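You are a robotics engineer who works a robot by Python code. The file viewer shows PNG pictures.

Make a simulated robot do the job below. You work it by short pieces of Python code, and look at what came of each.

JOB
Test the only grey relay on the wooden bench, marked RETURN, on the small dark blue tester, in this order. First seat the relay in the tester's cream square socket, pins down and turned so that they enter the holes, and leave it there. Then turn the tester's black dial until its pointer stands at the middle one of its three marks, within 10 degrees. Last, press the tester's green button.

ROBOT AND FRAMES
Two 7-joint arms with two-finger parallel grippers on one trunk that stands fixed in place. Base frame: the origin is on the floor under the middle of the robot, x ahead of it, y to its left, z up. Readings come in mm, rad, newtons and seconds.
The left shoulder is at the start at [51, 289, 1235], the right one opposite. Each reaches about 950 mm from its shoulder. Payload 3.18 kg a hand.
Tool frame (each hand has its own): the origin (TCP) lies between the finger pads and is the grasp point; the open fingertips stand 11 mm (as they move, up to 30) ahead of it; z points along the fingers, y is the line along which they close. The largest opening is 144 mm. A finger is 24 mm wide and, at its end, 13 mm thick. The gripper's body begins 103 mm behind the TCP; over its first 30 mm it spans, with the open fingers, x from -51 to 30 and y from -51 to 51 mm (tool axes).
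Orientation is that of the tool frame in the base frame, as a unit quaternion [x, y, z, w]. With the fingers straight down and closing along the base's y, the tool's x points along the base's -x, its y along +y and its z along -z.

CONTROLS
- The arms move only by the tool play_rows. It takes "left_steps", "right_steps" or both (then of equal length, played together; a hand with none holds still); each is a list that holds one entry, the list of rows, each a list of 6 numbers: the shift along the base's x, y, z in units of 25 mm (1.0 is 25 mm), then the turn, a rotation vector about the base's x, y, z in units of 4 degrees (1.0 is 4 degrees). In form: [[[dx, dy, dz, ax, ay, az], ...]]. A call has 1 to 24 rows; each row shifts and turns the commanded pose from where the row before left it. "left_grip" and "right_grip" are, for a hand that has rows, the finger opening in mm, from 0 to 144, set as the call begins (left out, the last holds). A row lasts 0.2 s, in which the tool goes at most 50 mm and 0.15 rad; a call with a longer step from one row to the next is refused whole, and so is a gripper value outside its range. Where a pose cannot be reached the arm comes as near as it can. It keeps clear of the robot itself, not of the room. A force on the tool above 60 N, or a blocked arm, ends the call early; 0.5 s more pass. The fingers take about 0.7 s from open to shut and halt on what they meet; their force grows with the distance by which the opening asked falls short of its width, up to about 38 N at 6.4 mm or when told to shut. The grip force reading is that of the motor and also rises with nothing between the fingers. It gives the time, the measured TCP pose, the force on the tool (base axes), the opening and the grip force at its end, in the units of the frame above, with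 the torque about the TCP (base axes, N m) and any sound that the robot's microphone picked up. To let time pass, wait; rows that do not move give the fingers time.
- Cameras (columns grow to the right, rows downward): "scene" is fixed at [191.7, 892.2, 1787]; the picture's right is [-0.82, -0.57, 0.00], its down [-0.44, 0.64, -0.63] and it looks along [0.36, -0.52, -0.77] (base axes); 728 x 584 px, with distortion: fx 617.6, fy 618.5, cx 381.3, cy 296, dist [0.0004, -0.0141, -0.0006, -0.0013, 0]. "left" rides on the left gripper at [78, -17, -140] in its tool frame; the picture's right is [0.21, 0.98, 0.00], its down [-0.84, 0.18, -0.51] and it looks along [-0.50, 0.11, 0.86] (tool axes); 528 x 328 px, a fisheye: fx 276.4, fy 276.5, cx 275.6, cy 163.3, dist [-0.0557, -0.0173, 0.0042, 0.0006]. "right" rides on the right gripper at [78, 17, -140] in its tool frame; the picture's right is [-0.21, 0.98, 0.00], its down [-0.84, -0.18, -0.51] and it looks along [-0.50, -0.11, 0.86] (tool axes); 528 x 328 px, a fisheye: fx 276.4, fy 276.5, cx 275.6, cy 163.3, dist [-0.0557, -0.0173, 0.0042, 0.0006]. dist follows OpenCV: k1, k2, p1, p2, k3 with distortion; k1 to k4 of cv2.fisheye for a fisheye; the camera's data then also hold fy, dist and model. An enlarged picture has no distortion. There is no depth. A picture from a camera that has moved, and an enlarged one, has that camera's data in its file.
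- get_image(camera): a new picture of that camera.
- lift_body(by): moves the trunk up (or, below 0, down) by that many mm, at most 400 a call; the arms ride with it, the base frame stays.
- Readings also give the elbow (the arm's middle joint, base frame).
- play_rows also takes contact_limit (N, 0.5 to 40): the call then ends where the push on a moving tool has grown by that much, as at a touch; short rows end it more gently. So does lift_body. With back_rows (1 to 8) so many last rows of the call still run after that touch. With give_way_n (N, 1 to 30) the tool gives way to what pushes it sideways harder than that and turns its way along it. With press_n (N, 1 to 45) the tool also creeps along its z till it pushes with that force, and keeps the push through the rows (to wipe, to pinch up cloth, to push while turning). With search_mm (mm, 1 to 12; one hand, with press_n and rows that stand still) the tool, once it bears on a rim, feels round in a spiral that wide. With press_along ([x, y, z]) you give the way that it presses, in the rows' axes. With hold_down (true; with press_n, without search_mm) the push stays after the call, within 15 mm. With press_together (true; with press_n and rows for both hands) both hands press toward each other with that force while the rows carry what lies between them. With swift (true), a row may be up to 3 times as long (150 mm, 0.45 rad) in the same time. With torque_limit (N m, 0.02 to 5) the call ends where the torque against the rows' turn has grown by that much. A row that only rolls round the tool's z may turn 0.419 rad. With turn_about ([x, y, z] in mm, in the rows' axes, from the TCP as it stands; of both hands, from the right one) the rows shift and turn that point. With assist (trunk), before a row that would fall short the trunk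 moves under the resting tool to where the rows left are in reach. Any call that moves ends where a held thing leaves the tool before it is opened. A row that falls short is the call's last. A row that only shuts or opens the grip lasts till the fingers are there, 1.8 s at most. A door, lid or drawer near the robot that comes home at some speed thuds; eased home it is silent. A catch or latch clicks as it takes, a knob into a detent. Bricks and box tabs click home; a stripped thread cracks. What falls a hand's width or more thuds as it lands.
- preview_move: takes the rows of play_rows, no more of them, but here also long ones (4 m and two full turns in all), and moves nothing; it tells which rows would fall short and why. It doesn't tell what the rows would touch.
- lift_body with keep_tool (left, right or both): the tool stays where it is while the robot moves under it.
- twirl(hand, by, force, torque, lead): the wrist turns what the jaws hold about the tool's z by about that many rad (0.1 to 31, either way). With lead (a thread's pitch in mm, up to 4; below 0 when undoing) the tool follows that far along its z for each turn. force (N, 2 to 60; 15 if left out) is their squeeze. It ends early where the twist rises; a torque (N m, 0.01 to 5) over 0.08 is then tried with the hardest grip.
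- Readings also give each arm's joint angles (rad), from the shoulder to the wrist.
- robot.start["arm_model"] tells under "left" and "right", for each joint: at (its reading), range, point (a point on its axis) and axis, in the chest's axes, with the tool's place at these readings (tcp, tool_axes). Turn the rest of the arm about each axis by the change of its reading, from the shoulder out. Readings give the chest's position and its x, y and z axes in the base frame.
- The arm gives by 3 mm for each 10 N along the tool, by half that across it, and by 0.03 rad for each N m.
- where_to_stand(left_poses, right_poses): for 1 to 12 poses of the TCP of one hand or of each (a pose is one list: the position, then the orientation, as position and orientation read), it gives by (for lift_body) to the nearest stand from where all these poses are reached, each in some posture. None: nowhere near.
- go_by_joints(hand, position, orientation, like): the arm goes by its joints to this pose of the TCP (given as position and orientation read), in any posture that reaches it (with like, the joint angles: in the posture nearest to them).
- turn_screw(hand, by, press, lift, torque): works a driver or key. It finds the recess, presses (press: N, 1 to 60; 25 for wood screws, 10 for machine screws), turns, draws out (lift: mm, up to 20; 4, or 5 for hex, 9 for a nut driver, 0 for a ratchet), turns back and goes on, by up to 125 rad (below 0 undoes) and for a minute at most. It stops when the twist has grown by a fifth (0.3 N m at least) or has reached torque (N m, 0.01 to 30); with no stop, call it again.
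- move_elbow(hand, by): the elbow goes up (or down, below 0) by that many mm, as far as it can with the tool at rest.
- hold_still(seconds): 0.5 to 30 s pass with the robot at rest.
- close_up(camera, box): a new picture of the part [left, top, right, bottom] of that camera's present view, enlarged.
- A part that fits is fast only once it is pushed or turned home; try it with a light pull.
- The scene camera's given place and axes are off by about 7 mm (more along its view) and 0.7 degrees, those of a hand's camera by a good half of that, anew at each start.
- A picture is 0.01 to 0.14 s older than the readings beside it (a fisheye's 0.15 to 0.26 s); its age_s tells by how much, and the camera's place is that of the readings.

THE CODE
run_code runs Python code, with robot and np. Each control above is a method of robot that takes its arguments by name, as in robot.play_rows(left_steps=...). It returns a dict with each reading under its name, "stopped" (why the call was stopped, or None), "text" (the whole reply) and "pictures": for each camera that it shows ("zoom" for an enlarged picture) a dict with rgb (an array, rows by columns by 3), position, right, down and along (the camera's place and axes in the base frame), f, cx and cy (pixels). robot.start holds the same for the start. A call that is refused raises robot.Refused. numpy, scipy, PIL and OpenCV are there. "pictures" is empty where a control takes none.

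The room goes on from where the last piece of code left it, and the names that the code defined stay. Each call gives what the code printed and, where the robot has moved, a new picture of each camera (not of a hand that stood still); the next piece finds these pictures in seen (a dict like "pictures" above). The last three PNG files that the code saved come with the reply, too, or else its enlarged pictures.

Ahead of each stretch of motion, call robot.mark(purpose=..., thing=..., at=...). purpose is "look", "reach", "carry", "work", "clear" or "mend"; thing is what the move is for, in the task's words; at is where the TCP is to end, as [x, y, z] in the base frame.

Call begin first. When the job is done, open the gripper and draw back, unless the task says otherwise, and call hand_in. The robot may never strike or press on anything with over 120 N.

Request:
begin()

```text
The code runs in /workdir/runs/start0.
time_s: 0.0
left_position: [424.4, 539.2, 1329.0]
left_orientation: [0.0, 1.0, 0.0, 0.0]
left_contact_force: [-0.4, -0.5, -0.3]
left_ft_torque: [0.0, 0.03, 0.0]
left_gripper_width: 143.8
left_grasp_force: 0.0
left_joint angles: [-0.063, 2.342, 0.255, 1.445, -1.597, 2.217, 2.442]
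left_elbow: [98.1, 539.0, 1492.0]
right_position: [415.6, 44.4, 1316.8]
right_orientation: [0.0, 1.0, 0.0, 0.0]
right_contact_force: [-0.1, 1.4, 0.0]
right_ft_torque: [-0.01, 0.0, -0.03]
right_gripper_width: 143.5
right_grasp_force: 0.1
right_joint angles: [2.4, 0.021, -1.693, 1.295, -1.473, 2.108, -2.585]
right_elbow: [300.1, -264.8, 1503.9]
trunk travel left (down, up): [-314.0, 55.0]
chest position: [31.6, -0.4, 1235.8]
chest axes: [[1.0, 0.0, -0.0047], [0.0, 1.0, 0.0], [0.0047, 0.0, 1.0]]
at 0 s; pictures: scene, right, left
```

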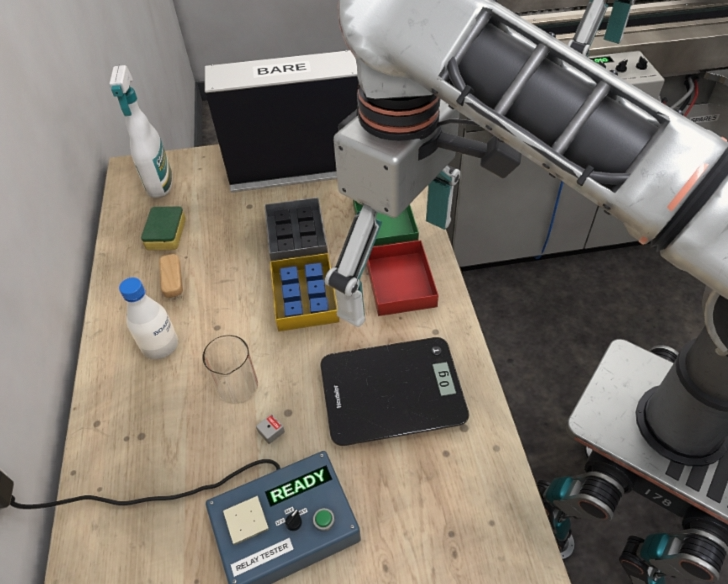

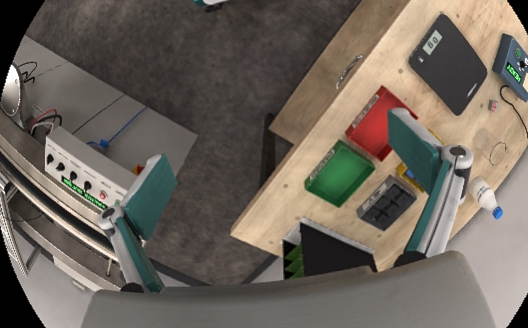

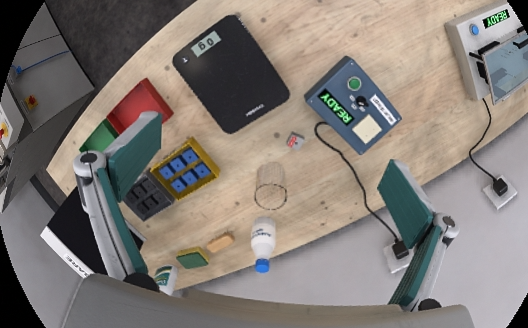

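```python
import cv2
from PIL import Image
print(robot.start.keys())
for k,v in robot.start['pictures'].items():
    print(k,{a:b for a,b in v.items() if a!='rgb'})
print(robot.start['arm_model'])
z1=robot.close_up(camera='scene',box=[240,400,300,455])
z2=robot.close_up(camera='scene',box=[200,445,370,584])
z3=robot.close_up(camera='left',box=[270,115,320,165])
for z in (z1,z2,z3):
    print(z['text'],{a:b for a,b in z['pictures']['zoom'].items() if a!='rgb'})
```

```text
dict_keys(['stopped', 'text', 'time_s', 'left_position', 'left_orientation', 'left_contact_force', 'left_ft_torque', 'left_gripper_width', 'left_grasp_force', 'left_joint angles', 'left_elbow', 'right_position', 'right_orientation', 'right_contact_force', 'right_ft_torque', 'right_gripper_width', 'right_grasp_force', 'right_joint angles', 'right_elbow', 'trunk travel left (down, up)', 'chest position', 'chest axes', 'pictures', 'arm_model'])
scene {'position': array([ 191.7,  892.2, 1787. ]), 'right': array([-0.8226, -0.5687,  0.    ]), 'down': array([-0.4401,  0.6366, -0.6333]), 'along': array([ 0.3601, -0.5209, -0.7739]), 'f': 617.6, 'cx': 381.3, 'cy': 296.0, 'fy': 618.5, 'dist': array([ 0.0004, -0.0141, -0.0006, -0.0013,  0.    ]), 'model': 'radial', 'age_s': 0.018}
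right {'position': array([ 338.9,   62.4, 1456.8]), 'right': array([ 2.096e-01,  9.778e-01, -8.000e-04]), 'down': array([ 0.8426, -0.1802,  0.5076]), 'along': array([ 0.4961, -0.107 , -0.8616]), 'f': 276.4, 'cx': 275.6, 'cy': 163.3, 'fy': 276.5, 'dist': array([-0.0557, -0.0173,  0.0042,  0.0006]), 'model': 'fisheye', 'age_s': 0.219}
left {'position': array([ 345.8,  520.8, 1468.7]), 'right': array([-0.2104,  0.9776, -0.0011]), 'down': array([0.8418, 0.1818, 0.5083]), 'along': array([ 0.4971,  0.106 , -0.8612]), 'f': 276.4, 'cx': 275.6, 'cy': 163.3, 'fy': 276.5, 'dist': array([-0.0557, -0.0173,  0.0042,  0.0006]), 'model': 'fisheye', 'age_s': 0.239}
{'left': {'at': [-0.06213, 2.34188, 0.25499, 1.44531, -1.59715, 2.21744, 2.44102], 'range': [[-1.15192, 2.96706], [-0.40143, 2.56563], [-2.56563, 2.56563], [0.03491, 2.51327], [-2.86234, 2.86234], [-2.86234, 2.86234], [-3.00197, 3.00197]], 'point': [[20.0, 215.6, 0.0], [20.0, 288.6, 0.0], [24.7, 366.9, 76.0], [66.3, 544.1, 256.9], [168.6, 558.0, 300.3], [391.4, 538.7, 347.5], [391.6, 538.7, 292.5]], 'axis': [[0.0, -1.0, 0.0], [0.9981, 0.0, -0.0621], [-0.0433, -0.7172, -0.6955], [0.2086, 0.6744, -0.7083], [-0.9748, 0.0846, -0.2066], [-0.5611, 0.6619, 0.4971], [-0.0051, 0.0003, 1.0]], 'slides': [False, False, False, False, False, False, False], 'tcp': [392.6, 538.6, 96.5], 'tool_axes': [[-1.0, -0.0005, -0.0051], [-0.0005, 1.0, -0.0003], [0.0051, -0.0003, -1.0]]}, 'right': {'at': [2.39983, 0.02077, -1.69332, 1.29538, -1.47288, 2.10923, -2.58431], 'range': [[-1.15192, 2.96706], [-0.40143, 2.56563], [-2.56563, 2.56563], [0.03491, 2.51327], [-2.86234, 2.86234], [-2.86234, 2.86234], [-3.00197, 3.00197]], 'point': [[20.0, -215.6, 0.0], [20.0, -288.6, 0.0], [93.8, -290.8, 80.5], [269.1, -265.1, 266.2], [319.1, -172.1, 303.5], [383.9, 44.8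, 334.5], [384.2, 44.8, 279.5]], 'axis': [[0.0, -1.0, 0.0], [0.7373, 0.0, -0.6756], [0.6755, -0.0207, 0.7371], [-0.73, 0.1222, 0.6724], [0.2838, 0.9493, 0.1356], [-0.4556, 0.7349, -0.5023], [0.0047, 0.0, -1.0]], 'slides': [False, False, False, False, False, False, False], 'tcp': [385.1, 44.8, 83.5], 'tool_axes': [[-1.0, 0.0, -0.0047], [0.0, 1.0, 0.0], [0.0047, 0.0, -1.0]]}}
10.58 times; it has an f, cx and cy of its own {'position': array([ 191.7,  892.2, 1787. ]), 'right': array([-0.8226, -0.5687,  0.    ]), 'down': array([-0.4401,  0.6366, -0.6333]), 'along': array([ 0.3601, -0.5209, -0.7739]), 'f': 6531.3, 'cx': 1540.0, 'cy': -1098.4, 'age_s': 0.018}
4.18 times; it has an f, cx and cy of its own {'position': array([ 191.7,  892.2, 1787. ]), 'right': array([-0.8226, -0.5687,  0.    ]), 'down': array([-0.4401,  0.6366, -0.6333]), 'along': array([ 0.3601, -0.5209, -0.7739]), 'f': 2579.4, 'cx': 765.7, 'cy': -621.6, 'age_s': 0.018}
7.13 times; it has an f, cx and cy of its own {'position': array([ 345.8,  520.8, 1468.7]), 'right': array([-0.2104,  0.9776, -0.0011]), 'down': array([0.8418, 0.1818, 0.5083]), 'along': array([ 0.4971,  0.106 , -0.8612]), 'f': 1969.7, 'cx': 122.3, 'cy': 433.7, 'age_s': 0.239}
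at 0 s; pictures: 002_zoom.png, 003_zoom.png, 004_zoom.png
```

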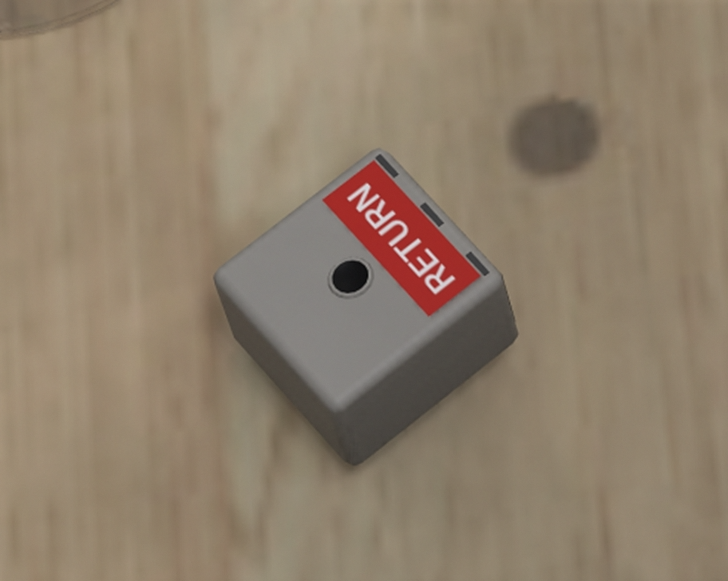

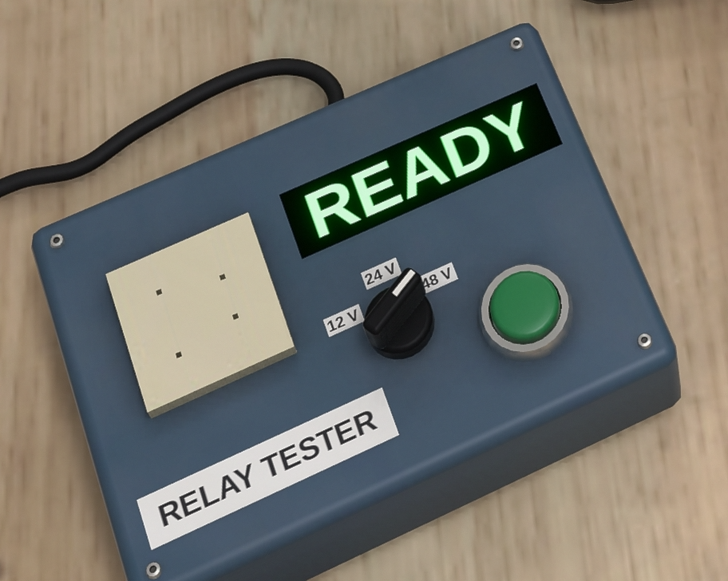

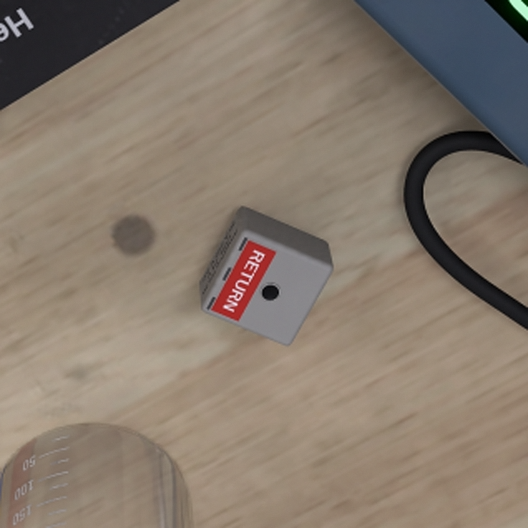

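```python
Z={}
def zoom(cam,box,name=None):
    r=robot.close_up(camera=cam,box=box); p=r['pictures']['zoom']
    if name: Z[name]=p
    print(name,r['text'],p['rgb'].shape,p['f'],p['cx'],p['cy'])
    return p
Z['s_rel']=z1['pictures']['zoom'];Z['s_tes']=z2['pictures']['zoom'];Z['l_rel']=z3['pictures']['zoom']
zoom('scene',[215,490,280,550],'s_sock')
zoom('right',[478,92,508,120],'r_rel')
zoom('left',[300,50,410,160],'l_tes')
```

```text
s_sock 9.67 times; it has an f, cx and cy of its own (581, 728, 3) 5974.1 1657.0 -1874.3
r_rel 5.84 times; it has an f, cx and cy of its own (528, 528, 3) 1613.5 -1558.9 750.2
l_tes 3.85 times; it has an f, cx and cy of its own (528, 528, 3) 1063.1 -94.3 532.4
at 0 s; pictures: 005_zoom.png, 006_zoom.png, 007_zoom.png
```

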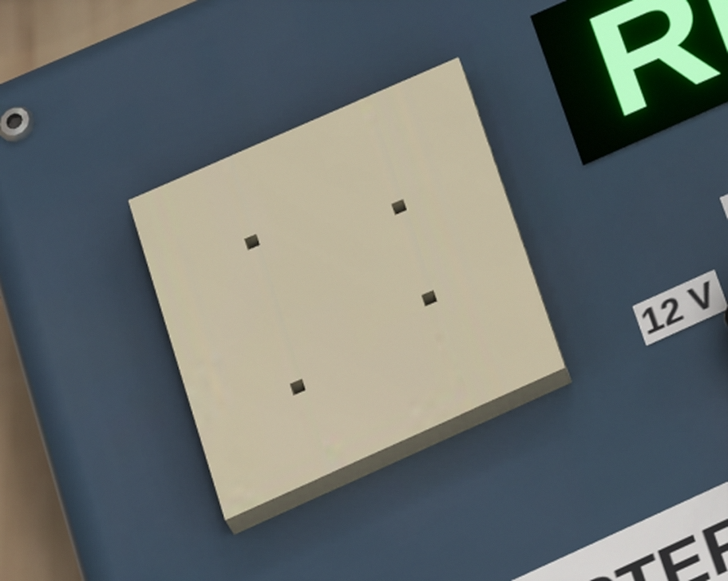

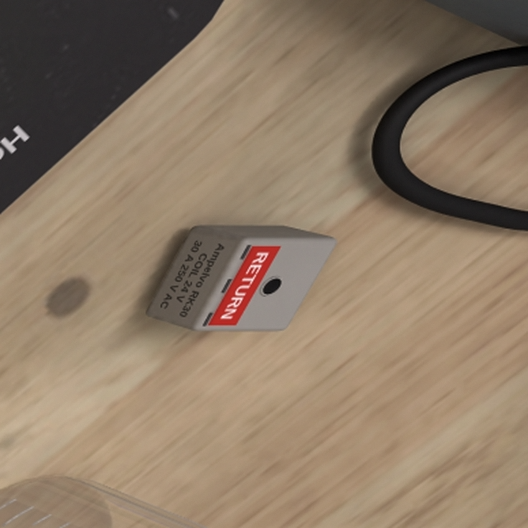

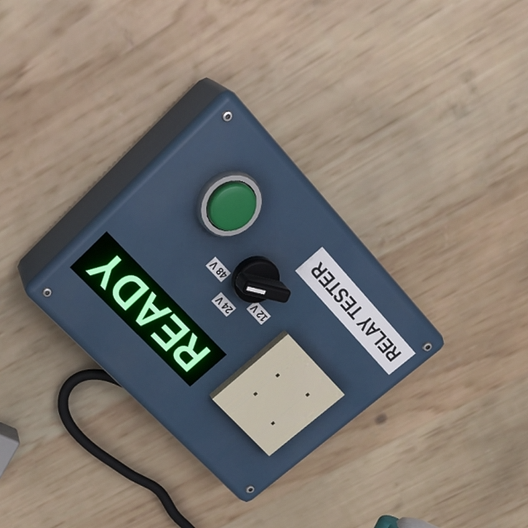

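```python
from scipy.spatial.transform import Rotation as Rot
from scipy.optimize import least_squares
np.set_printoptions(precision=2,suppress=True,linewidth=150)
def ray(p,u,v):
    if 'model' in p and p.get('dist') is not None:
        K=np.array([[p['f'],0,p['cx']],[0,p['fy'],p['cy']],[0,0,1]])
        pt=np.array([[[u,v]]],float)
        if p['model']=='fisheye': x,y=cv2.fisheye.undistortPoints(pt,K,np.array(p['dist'],float))[0,0]
        else: x,y=cv2.undistortPoints(pt,K,np.array(p['dist'],float))[0,0]
    else:
        x,y=(u-p['cx'])/p['f'],(v-p['cy'])/p['f']
    d=x*p['right']+y*p['down']+p['along']
    return np.array(p['position'],float),d/np.linalg.norm(d)
def tri(*obs):
    A=np.zeros((3,3));b=np.zeros(3);rs=[ray(*o) for o in obs]
    for o,d in rs:
        M=np.eye(3)-np.outer(d,d);A+=M;b+=M@o
    X=np.linalg.solve(A,b)
    return X,np.array([np.linalg.norm(np.cross(X-o,d)) for o,d in rs])
def onz(p,u,v,z):
    o,d=ray(p,u,v);return o+d*(z-o[2])/d[2]
print('relay hole',tri((Z['s_rel'],350,276),(Z['l_rel'],270.5,292),(Z['r_rel'],272,287.5)))
print('relay hole s,l',tri((Z['s_rel'],350,276),(Z['l_rel'],270.5,292)))
print('knot',tri((Z['s_rel'],554,136),(Z['l_rel'],133,235),(Z['r_rel'],68,297)))
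print('knot s,l',tri((Z['s_rel'],554,136),(Z['l_rel'],133,235)))
pairs={'screwA':((517,43),(47,293)),'screwB':((644.5,341),(227,116.5)),'screwC':((153,570),(427.5,346.5)),'screwD':((56,240.5),(250,490)),
'button':((525,305),(232,205)),'sockA':((248.5,213),(211,400)),'sockB':((296,347),(287,337)),'sockC':((148,412),(344.5,394)),'sockD':((106,274),(269,456)),
'h1':((223,277),(255.5,394)),'h2':((235.5,316.5),(277,375)),'h3':((179,355),(307.5,394.5)),'h4':((159,292),(273,423.5)),
'ptr_tip':((412,271),(247,290)),'ptr_in':((395,294),(265,292.5))}
for k,(a,b) in pairs.items():
    print(k,tri((Z['s_tes'],*a),(Z['l_tes'],*b)))
zoom('scene',[268,495,338,545],'s_dial')
zoom('left',[335,65,380,120],'l_dial')
zoom('scene',[265,195,345,330],'s_trays')
```

```text
relay hole (array([597.37, 621.34, 921.69]), array([6.88, 4.33, 2.6 ]))
relay hole s,l (array([595.26, 621.6 , 923.19]), array([5.58, 5.58]))
knot (array([597.99, 578.4 , 898.22]), array([6.7 , 4.38, 2.34]))
knot s,l (array([596.35, 578.63, 899.02]), array([5.53, 5.53]))
screwA (array([488.1 , 623.12, 951.9 ]), array([5.57, 5.57]))
screwB (array([391.37, 680.72, 950.44]), array([5.48, 5.48]))
screwC (array([473.95, 820.76, 951.2 ]), array([5.95, 5.95]))
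screwD (array([570.9 , 763.23, 951.54]), array([6.19, 6.19]))
button (array([427.56, 694.96, 958.42]), array([5.1, 5.1]))
sockA (array([523.21, 721.5 , 955.95]), array([6.19, 6.19]))
sockB (array([481.8 , 746.14, 956.64]), array([6.89, 6.89]))
sockC (array([505.64, 787.59, 956.46]), array([5.87, 5.87]))
sockD (array([547.17, 762.97, 956.79]), array([6.03, 6.03]))
h1 (array([515.08, 742.39, 956.97]), array([5.95, 5.95]))
h2 (array([503.3 , 749.59, 956.12]), array([5.82, 5.82]))
h3 (array([509.83, 768.96, 956.53]), array([5.95, 5.95]))
h4 (array([528.85, 757.67, 956.93]), array([5.98, 5.98]))
ptr_tip (array([459.87, 710.54, 975.08]), array([5.8, 5.8]))
ptr_in (array([459.35, 719.28, 975.3 ]), array([5.62, 5.62]))
s_dial 10.40 times; it has an f, cx and cy of its own (581, 728, 3) 6423.9 1177.1 -2037.7
l_dial 7.13 times; it has an f, cx and cy of its own (528, 528, 3) 1969.7 -371.8 815.2
s_trays 4.31 times; it has an f, cx and cy of its own (581, 728, 3) 2663.0 692.7 434.6
at 0 s; pictures: 008_zoom.png, 009_zoom.png, 010_zoom.png
```

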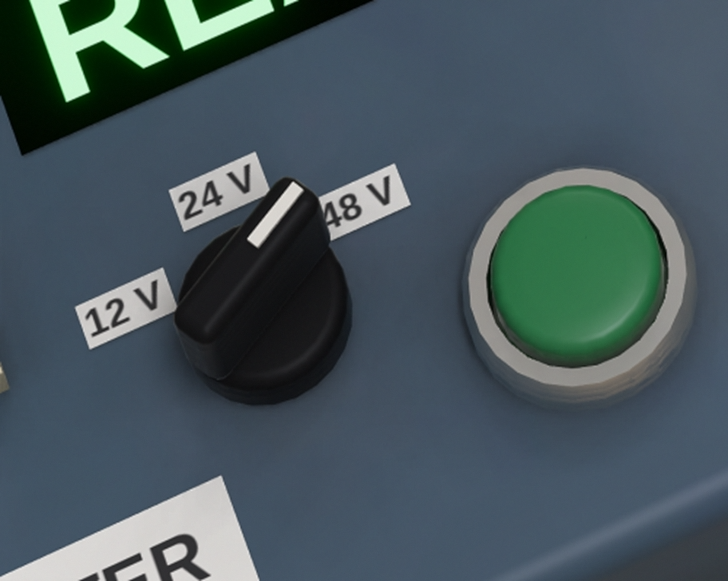

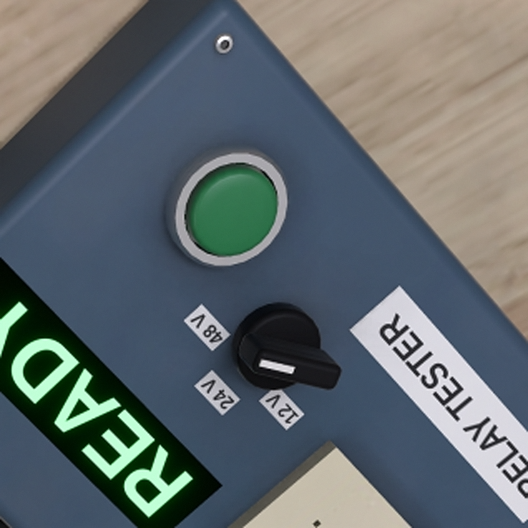

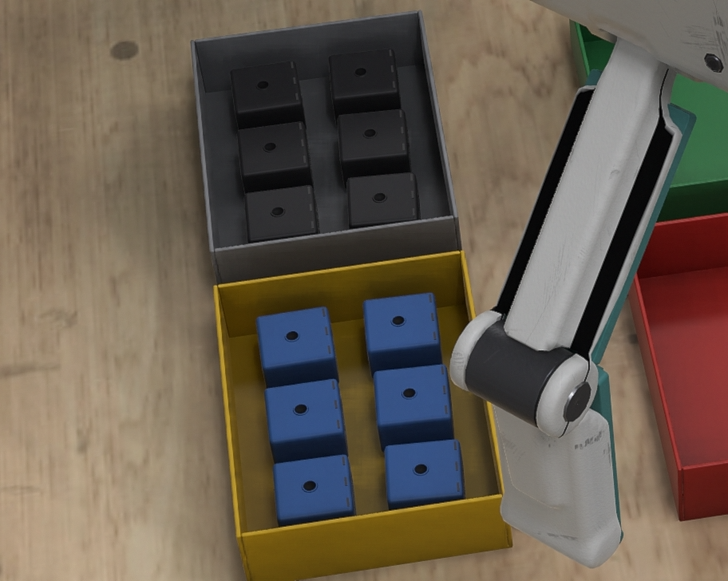

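```python
c=[onz(Z['s_rel'],*q,922) for q in [(381,145),(505,275),(338,413),(211,277)]]
for i in range(4):
    d=c[(i+1)%4]-c[i]; print(c[i],np.linalg.norm(d),np.degrees(np.arctan2(d[1],d[0])))
print(np.mean(c,0),onz(Z['s_rel'],350,276,922))
for z in (905,902,899): print(z,onz(Z['s_rel'],354,466,z))
def show(p,box,scale,name,gain=1.0,gamma=1.0):
    im=p['rgb'] if isinstance(p,dict) else p
    a=im[box[1]:box[3],box[0]:box[2]].astype(np.float32)/255
    a=np.clip(a**gamma*gain,0,1)
    a=cv2.resize((a*255).astype(np.uint8),None,fx=scale,fy=scale,interpolation=cv2.INTER_CUBIC)
    Image.fromarray(a).save(name)
show(Z['r_rel'],[120,200,350,360],4,'a.png',1.3,0.8)
S=Z['s_sock']
sc=[onz(S,*q,956.5) for q in [(459,57.5),(567,368),(225.5,520.5),(128.5,200.5)]]
sh=[onz(S,*q,956.5) for q in [(399,206.7),(429.5,298),(297.5,387),(251.7,241.7)]]
ctr=np.mean(sc,0)
ex=(sc[0]+sc[1]-sc[2]-sc[3]);ex/=np.linalg.norm(ex);ey=np.cross([0,0,1],ex)
print(ctr,np.degrees(np.arctan2(ex[1],ex[0])))
for q in sc+sh: print(np.array([(q-ctr)@ex,(q-ctr)@ey]))
zoom('left',[60,90,200,300],'l_f1');zoom('left',[350,140,490,320],'l_f2')
Image.fromarray(np.hstack([Z['l_f1']['rgb'],Z['l_f2']['rgb']])).save('b.png')
zoom('scene',[310,90,540,340],'s_hand');Image.fromarray(Z['s_hand']['rgb']).save('c.png')
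```

```text
[600.08 603.25 922.  ] 29.49809400769851 168.65564445620637
[571.16 609.06 922.  ] 30.91694938934185 79.73189577004926
[576.67 639.48 922.  ] 30.140063564313568 -11.033858872725594
[606.25 633.71 922.  ] 31.07488854103586 -101.45648274745264
[588.54 621.37 922.  ] [589.67 622.05 922.  ]
905 [576.73 639.54 905.  ]
902 [578.04 638.68 902.  ]
899 [579.35 637.82 899.  ]
[507.9 754.6 956.5] -120.32177006904233
[24.12 24.06]
[ 24.15 -24.06]
[-24.2 -24. ]
[-24.07  24.  ]
[9.96 7.16]
[ 9.95 -6.86]
[-10.17 -10.89]
[-10.11  11.11]
l_f1 1.60 times; it has an f, cx and cy of its own (528, 528, 3) 442.3 610.7 167.4
l_f2 1.72 times; it has an f, cx and cy of its own (528, 528, 3) 474.1 -126.1 54.2
s_hand 2.33 times; it has an f, cx and cy of its own (581, 728, 3) 1436.8 261.9 478.6
at 0 s; pictures: a.png, b.png, c.png
```

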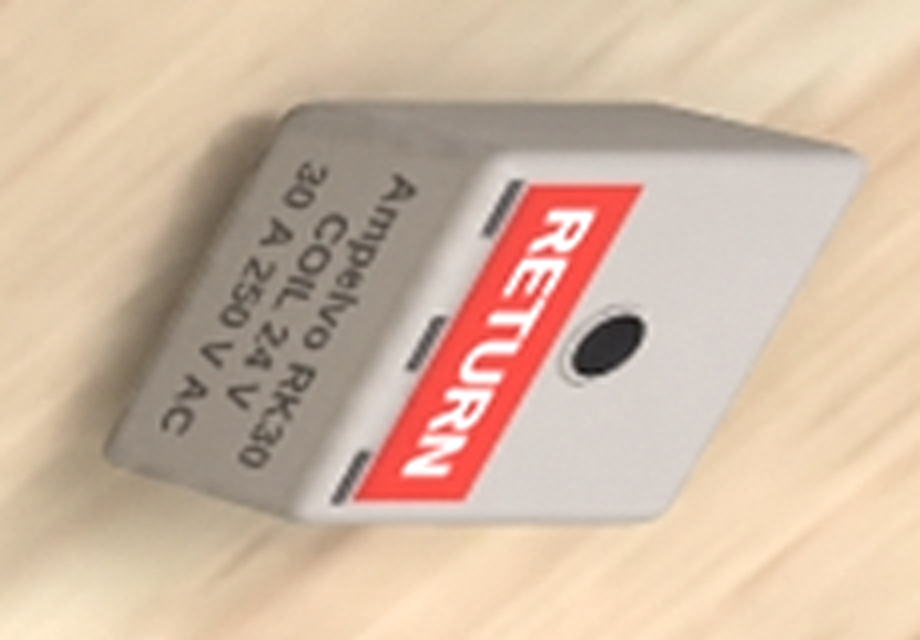

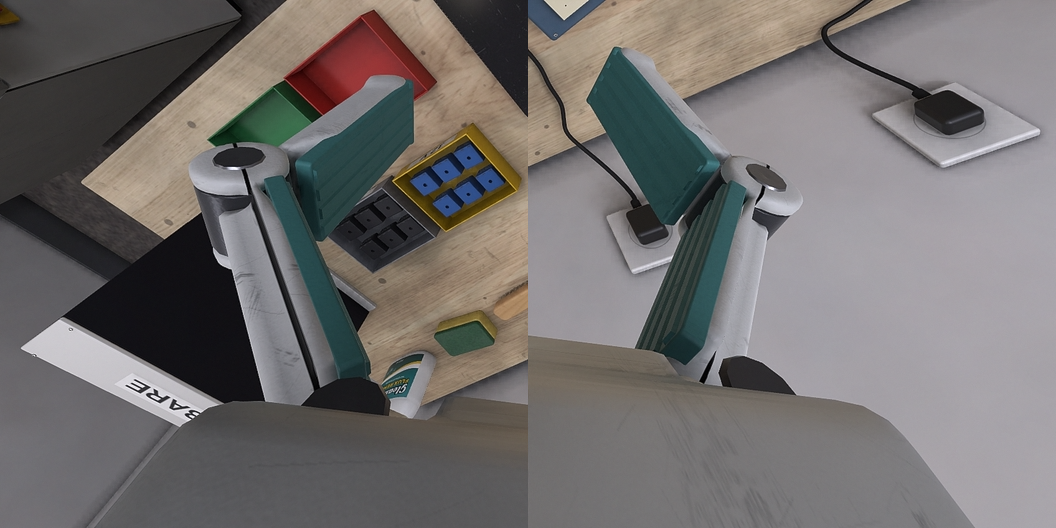

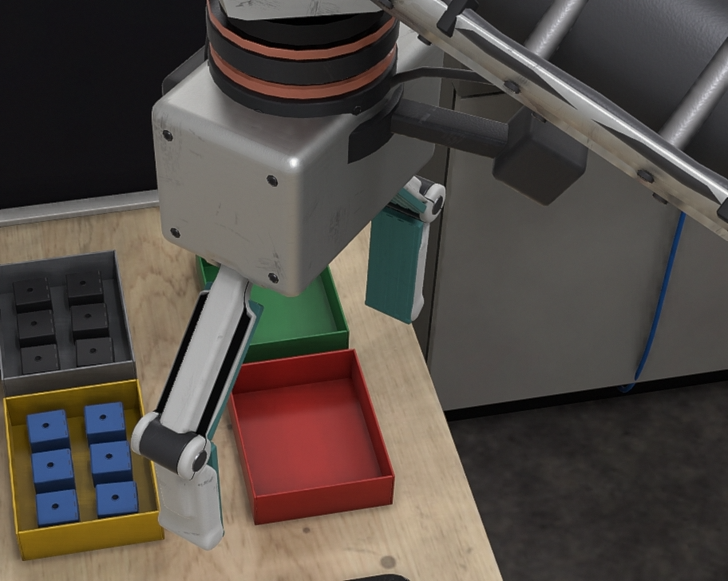

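```python
zoom('scene',[190,325,300,450],'s_beak')
zoom('left',[240,125,325,215],'l_beak')
zoom('left',[345,105,390,150],'l_sock')
```

```text
s_beak 4.66 times; it has an f, cx and cy of its own (581, 728, 3) 2876.4 998.3 -135.1
l_beak 5.73 times; it has an f, cx and cy of its own (528, 528, 3) 1584.1 222.5 223.3
l_sock 7.13 times; it has an f, cx and cy of its own (528, 528, 3) 1969.7 -436.0 540.3
at 0 s; pictures: 014_zoom.png, 015_zoom.png, 016_zoom.png
```

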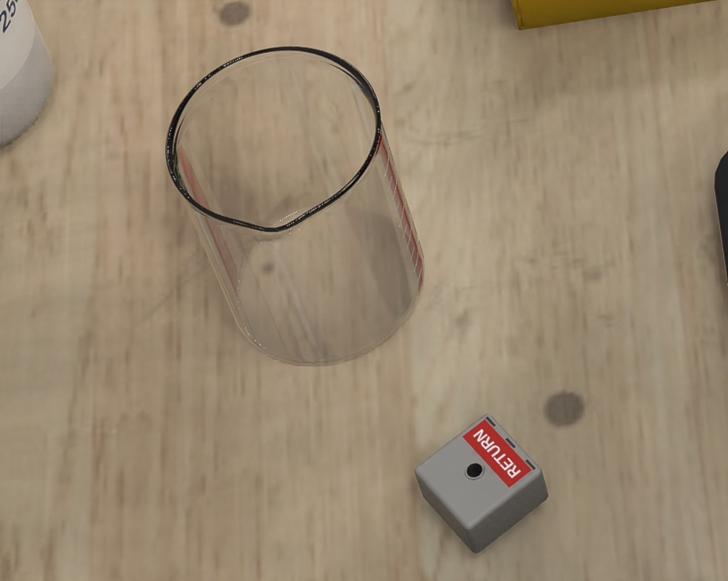

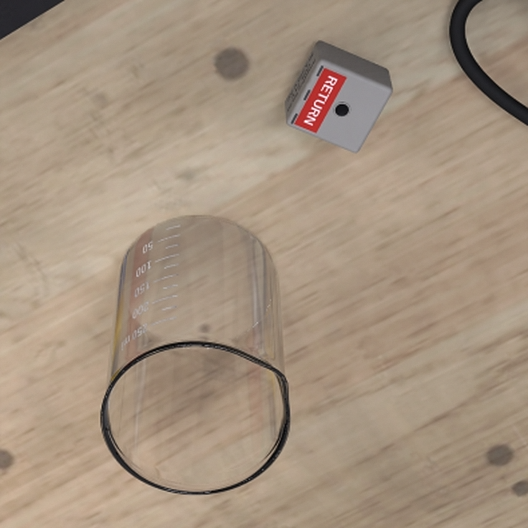

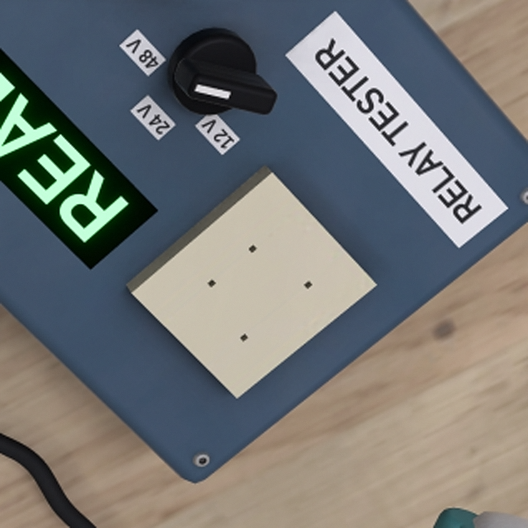

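```python
X,_=tri((Z['s_beak'],274,137),(Z['l_beak'],195,417));print('rim',X)
print(onz(Z['l_beak'],102,417,X[2]),onz(Z['l_beak'],290,400,X[2]),onz(Z['l_beak'],195,417,X[2]))
print('relay by left',onz(Z['l_rel'],270.5,292,922), tri((Z['l_rel'],270.5,292),(Z['r_rel'],272,287.5)))
R0=Rot.from_quat([0,1,0,0])
def Ryaw(deg): return Rot.from_euler('z',deg,degrees=True)*R0
cmd={'p':np.array(robot.start['left_position'],float),'R':R0}
def rows_to(p,R,n,rv=None,ease=True,start=None):
    s=start or cmd
    dp=np.array(p,float)-s['p']
    if rv is None: rv=(R*s['R'].inv()).as_rotvec()
    t=np.linspace(0,1,n+1)
    if ease and n>2: t=0.5*t+0.5*(3*t**2-2*t**3)
    w=np.diff(t)
    return [list(map(float,np.r_[dp*k/25,np.degrees(rv)*k/4])) for k in w]
def big(dp,rv=(0,0,0)): return list(map(float,np.r_[np.array(dp)/25,np.array(rv)/4]))
p0=cmd['p'];pre=np.array([600,622,1030.]);g=np.array([600,622,936.]);up=np.array([600,622,1040.]);so=np.array([518,755,1020.]);si=np.array([518,755,990.])
for g0 in (-11,-101):
  for d in (-19,-199,161,-109,71):
    r=robot.preview_move(left_steps=[[big(pre-p0,(0,0,g0)),big(g-pre),big(up-g),big((so-up)/2,(0,0,d/2)),big((so-up)/2,(0,0,d/2)),big(si-so)]])
    print(g0,d,r['text'])
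```

```text
rim [698.52 587.65 992.99]
[712.59 552.87 992.99] [689.94 620.1  992.99] [705.21 587.04 992.99]
relay by left [601.97 622.17 922.  ] (array([601.07, 622.13, 921.91]), array([0.85, 0.85]))
-11 -19 every row is in reach
-11 -199 every row is in reach
-11 161 left hand would fall short: row 4, 5, 6 (row 4: joint 2, 7 at its end (1 is at the shoulder); short by 20.0 mm and 0.384 rad; another posture of the arm reaches the last pose; with assist the robot looks for a place from which the rows are in reach)
-11 -109 every row is in reach
-11 71 every row is in reach
-101 -19 every row is in reach
-101 -199 every row is in reach
-101 161 every row is in reach
-101 -109 every row is in reach
-101 71 every row is in reach
at 0 s; pictures: scene
```

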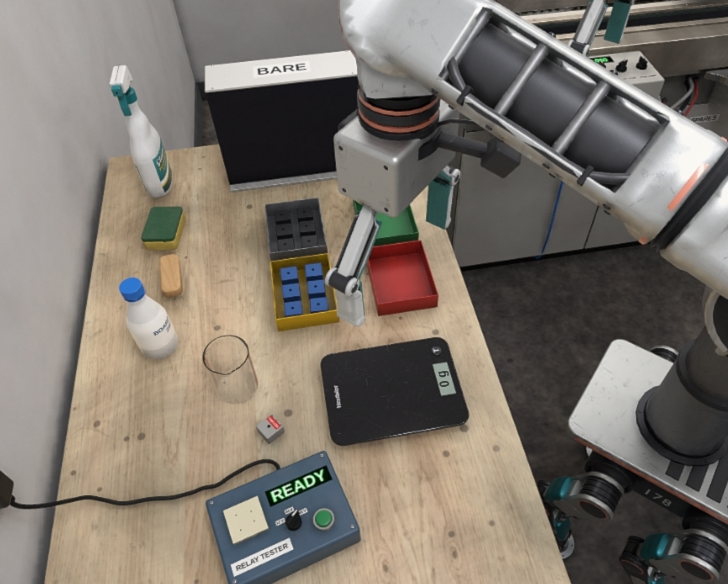

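```python
log=[]
def brief(r):
    print('t',r['time_s'],'stopped',r['stopped'],'pos',r['left_position'],'F',r['left_contact_force'],'T',r['left_ft_torque'],'w',r['left_gripper_width'],'g',r['left_grasp_force'])
    print(' rot',np.degrees((Rot.from_quat(r['left_orientation'])*R0.inv()).as_rotvec()),r['left_orientation'],'q',r['left_joint angles'],'elbow',r['left_elbow'])
    extra=[l for l in r['text'].split('\n') if not l.startswith(('left_','right_','time_s','trunk','chest'))]
    print(' ',extra)
def play(rows,**kw):
    global last
    r=robot.play_rows(left_steps=[rows],**kw);last=r;log.append(r)
    for w in rows:
        cmd['p']=cmd['p']+25*np.array(w[:3]);cmd['R']=Rot.from_rotvec(np.radians(4*np.array(w[3:])))*cmd['R']
    brief(r);return r
pre=np.array([601,622,1000.])
robot.mark(purpose='reach',thing='grey relay marked RETURN',at=[601,622,936])
play(rows_to(pre,Ryaw(-11),12),left_grip=56)
```

```text
t 3.0 stopped None pos [600.5, 619.7, 1001.1] F [-0.6, -0.4, -0.2] T [-0.01, 0.0, 0.01] w 56.0 g 0.0
 rot [  0.     0.34 -10.91] [0.095, 0.995, 0.0, -0.003] q [-1.066, 2.278, 0.565, 0.997, -1.396, 1.527, 2.379] elbow [282.8, 552.6, 1331.6]
  ["left joints allow a turn about the tool's z of: [5.411, -0.698]"]
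at 3 s; pictures: scene, left
```

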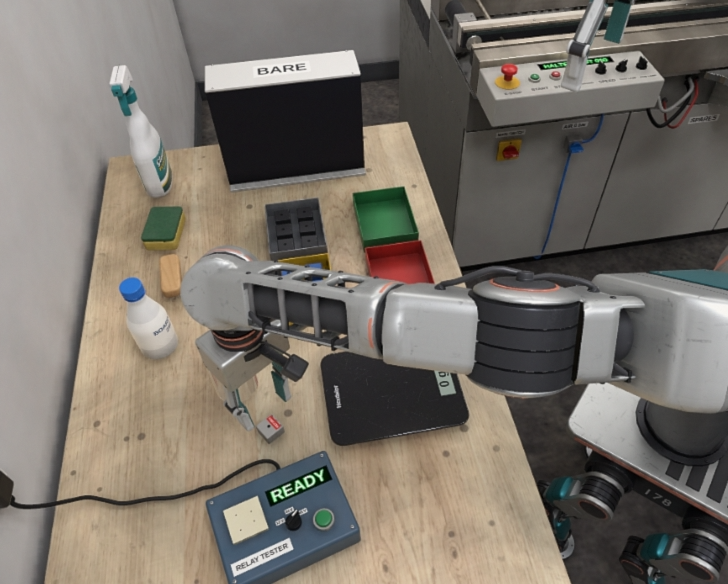

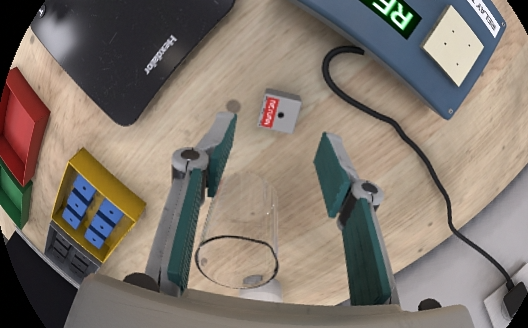

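```python
P1=last;Z['l1']=seen['left']
print({a:b for a,b in seen['left'].items() if a!='rgb'})
r=robot.get_image(camera='left');print(r['text'])
zoom('left',[220,75,310,150],'l1_rel')
zoom('left',[415,0,495,100],'l1_sock')
zoom('left',[195,90,365,240],'l1_fing')
```

```text
{'position': array([ 523.8,  617.8, 1140.7]), 'right': array([-0.02,  1.  , -0.  ]), 'down': array([0.86, 0.02, 0.5 ]), 'along': array([ 0.5 ,  0.01, -0.86]), 'f': 276.4, 'cx': 275.6, 'cy': 163.3, 'fy': 276.5, 'dist': array([-0.06, -0.02,  0.  ,  0.  ]), 'model': 'fisheye', 'age_s': 0.247}
taken
l1_rel 5.55 times; it has an f, cx and cy of its own (528, 528, 3) 1535.2 327.5 560.4
l1_sock 2.11 times; it has an f, cx and cy of its own (528, 528, 3) 581.9 -336.0 661.4
l1_fing 2.89 times; it has an f, cx and cy of its own (528, 528, 3) 799.3 248.9 258.1
at 3 s; pictures: 031_zoom.png, 032_zoom.png, 033_zoom.png
```

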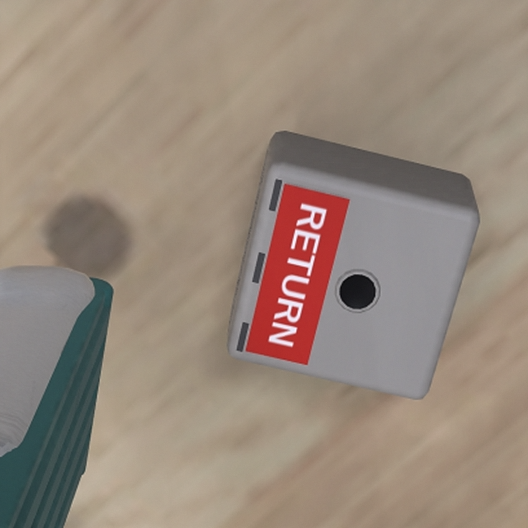

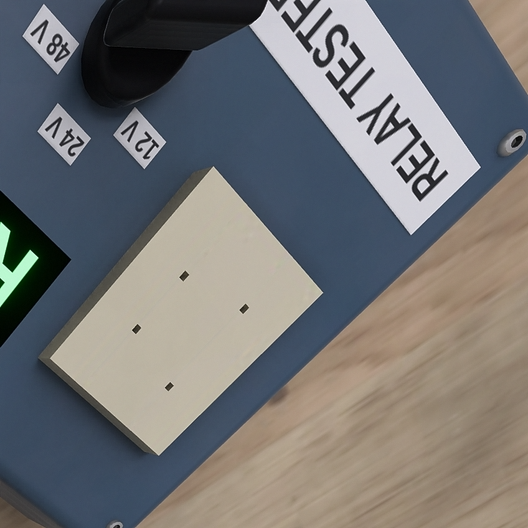

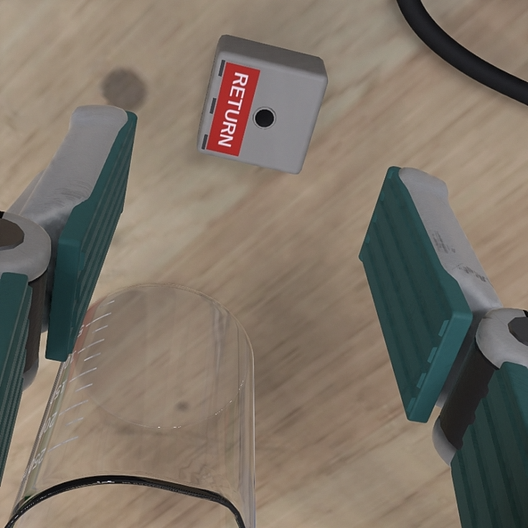

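```python
zoom('scene',[210,355,320,450],'s1_fing')
zoom('right',[465,85,528,160],'r1_fing')
```

```text
s1_fing 6.12 times; it has an f, cx and cy of its own (581, 728, 3) 3780.1 1075.1 -360.6
r1_fing 2.58 times; it has an f, cx and cy of its own (528, 528, 3) 713.5 -610.5 445.5
at 3 s; pictures: 034_zoom.png, 035_zoom.png
```

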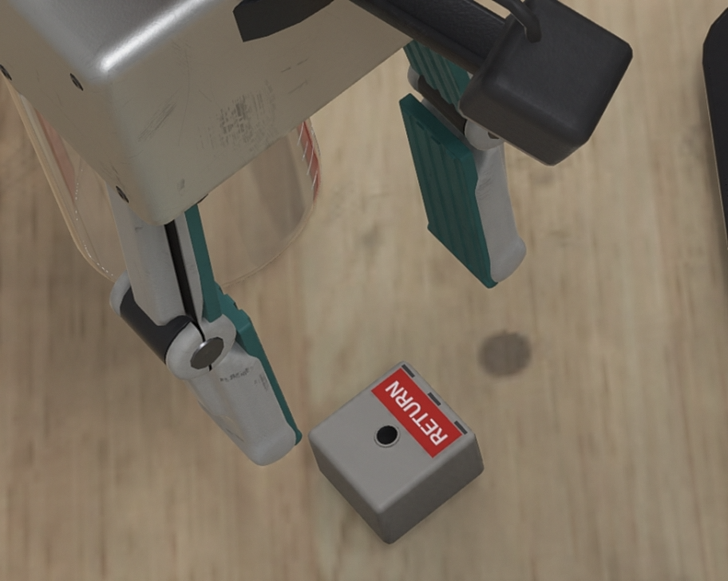

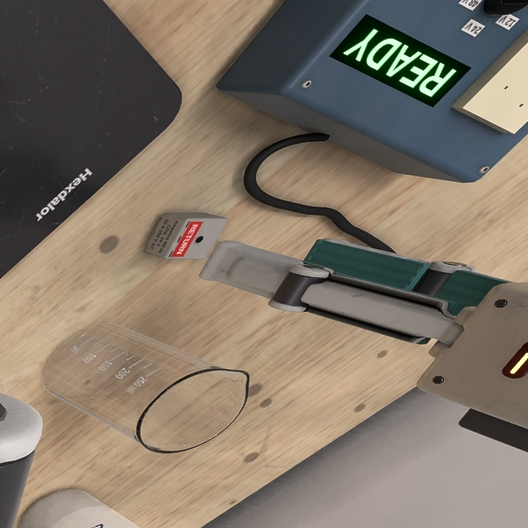

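```python
np.set_printoptions(precision=4)
for k in ('l1','l1_rel','l1_fing'): print(k,Z[k]['position'],Z[k]['right'],Z[k]['down'],Z[k]['along'])
print(Z['r1_fing']['position'],Z['r1_fing']['along'],Z['r_rel']['position'])
print(r.keys())
def camR(p):
    M=np.array([p['right'],p['down'],p['along']],float).T
    u,s,vt=np.linalg.svd(M);return u@vt
# nominal mount
for p,rd in ((Z['l_rel'],robot.start),(Z['l1'],P1)):
    Rt=Rot.from_quat(rd['left_orientation']).as_matrix()
    print(Rt.T@(p['position']-np.array(rd['left_position'])));print((Rt.T@camR(p)).T)
def blob(p,u,v,rad,dark=True):
    g=p['rgb'].astype(float).mean(2)
    for it in range(3):
        x0,y0=int(round(u))-rad,int(round(v))-rad
        a=g[y0:y0+2*rad+1,x0:x0+2*rad+1]
        bg=np.median(np.r_[a[0],a[-1],a[:,0],a[:,-1]])
        d=(bg-a) if dark else (a-bg)
        m=np.percentile(d,98)
        w=np.clip((d-0.25*m)/(0.35*m),0,1)
        yy,xx=np.mgrid[:a.shape[0],:a.shape[1]]
        u,v=x0+(w*xx).sum()/w.sum(),y0+(w*yy).sum()/w.sum()
    return u,v
show(Z['l1_fing'],[30,90,160,380],3,'a.png');show(Z['l1_fing'],[340,150,490,440],3,'b.png');show(Z['s1_fing'],[180,70,540,480],2.5,'c.png',1.5)
```

```text
l1 [ 523.8  617.8 1140.7] [-0.0189  0.9998 -0.0013] [0.8642 0.017  0.5029] [ 0.5028  0.0084 -0.8644]
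l1_rel [ 523.8  617.8 1140.7] [-0.0189  0.9998 -0.0013] [0.8642 0.017  0.5029] [ 0.5028  0.0084 -0.8644]
l1_fing [ 523.8  617.8 1140.7] [-0.0189  0.9998 -0.0013] [0.8642 0.017  0.5029] [ 0.5028  0.0084 -0.8644]
[ 338.6   62.2 1457. ] [ 0.4965 -0.1069 -0.8614] [ 338.9   62.4 1456.8]
dict_keys(['stopped', 'text', 'taken', 'pictures'])
[  78.6  -18.4 -139.7]
[[ 0.2104  0.9776  0.0011]
 [-0.8418  0.1818 -0.5083]
 [-0.4971  0.106   0.8612]]
[  75.7875  -16.4591 -139.1402]
[[ 0.2078  0.9782  0.002 ]
 [-0.8423  0.1799 -0.508 ]
 [-0.4973  0.1039  0.8613]]
at 3 s; pictures: a.png, b.png, c.png
```

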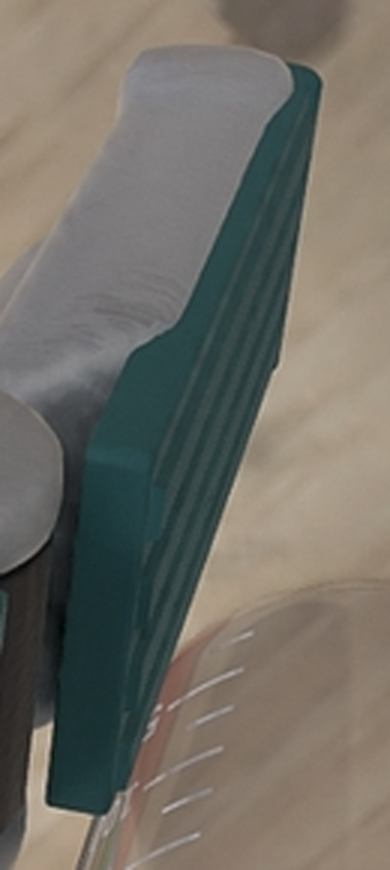

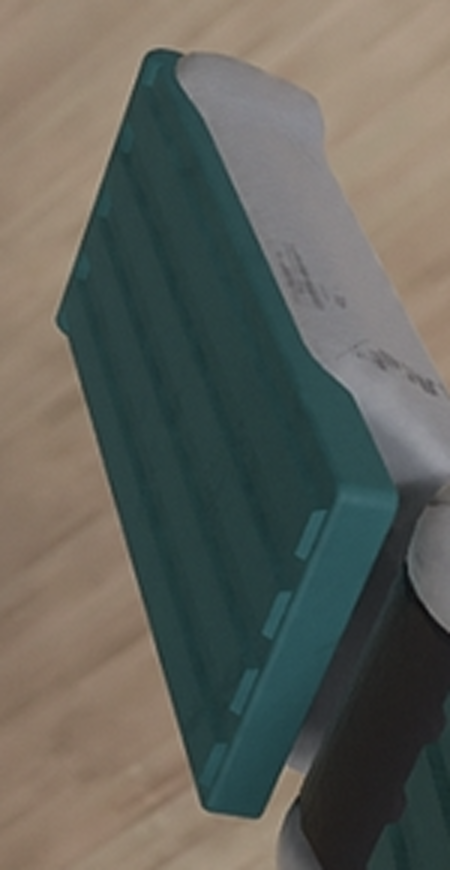

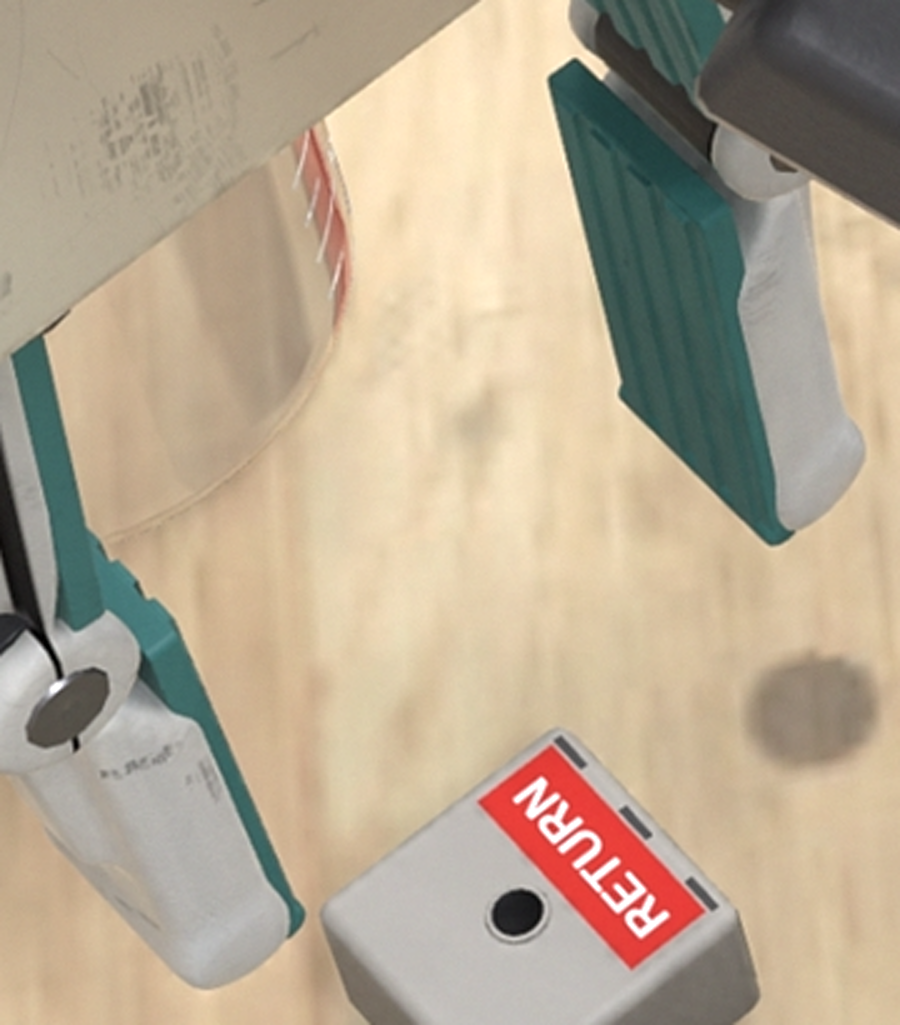

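```python
print(P1['text']);print(P1['pictures'].keys())
h=robot.hold_still(seconds=0.5);print(h['text'])
p=robot.get_image(camera='left')['pictures']['left'];print(p['position'],p['along'])
```

```text
time_s: 3.0
left_position: [600.5, 619.7, 1001.1]
left_orientation: [0.095, 0.995, 0.0, -0.003]
left_contact_force: [-0.6, -0.4, -0.2]
left_ft_torque: [-0.01, 0.0, 0.01]
left_gripper_width: 56.0
left_grasp_force: 0.0
left_joint angles: [-1.066, 2.278, 0.565, 0.997, -1.396, 1.527, 2.379]
left_elbow: [282.8, 552.6, 1331.6]
right_position: [415.4, 44.2, 1317.0]
right_orientation: [0.0, 1.0, 0.0, 0.0]
right_contact_force: [-0.5, 0.0, 0.2]
right_ft_torque: [0.01, 0.0, -0.02]
right_gripper_width: 143.5
right_grasp_force: 0.1
right_joint angles: [2.402, 0.021, -1.693, 1.295, -1.473, 2.11, -2.585]
right_elbow: [300.1, -264.8, 1503.9]
left joints allow a turn about the tool's z of: [5.411, -0.698]
trunk travel left (down, up): [-314.0, 55.0]
chest position: [31.4, -0.5, 1235.4]
chest axes: [[1.0, 0.0, -0.0047], [0.0, 1.0, 0.0001], [0.0047, -0.0001, 1.0]]
dict_keys([])
time_s: 3.5
left_position: [600.6, 619.9, 1001.3]
left_orientation: [0.095, 0.995, 0.001, -0.002]
left_contact_force: [0.3, -0.3, -0.3]
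left_mean force: [0.23, 0.2, 0.2]
left_ft_torque: [0.01, 0.01, 0.0]
left_gripper_width: 56.0
left_grasp_force: 0.0
left_joint angles: [-1.063, 2.276, 0.565, 1.002, -1.398, 1.524, 2.382]
left_elbow: [282.7, 556.9, 1330.9]
right_position: [415.6, 44.2, 1316.9]
right_orientation: [0.0, 1.0, 0.0, 0.0]
right_contact_force: [0.4, -0.3, 0.1]
right_mean force: [0.0, 0.08, 0.57]
right_ft_torque: [0.0, 0.01, -0.02]
right_gripper_width: 143.5
right_grasp_force: 0.0
right_joint angles: [2.4, 0.021, -1.693, 1.293, -1.473, 2.11, -2.585]
right_elbow: [300.1, -264.8, 1503.9]
trunk travel left (down, up): [-314.0, 55.0]
chest position: [31.5, -0.5, 1235.4]
chest axes: [[1.0, 0.0, -0.0048], [0.0, 1.0, 0.0001], [0.0048, -0.0001, 1.0]]
[ 523.5  617.6 1140.1] [ 0.5035  0.0125 -0.8639]
at 4 s; pictures: scene
```

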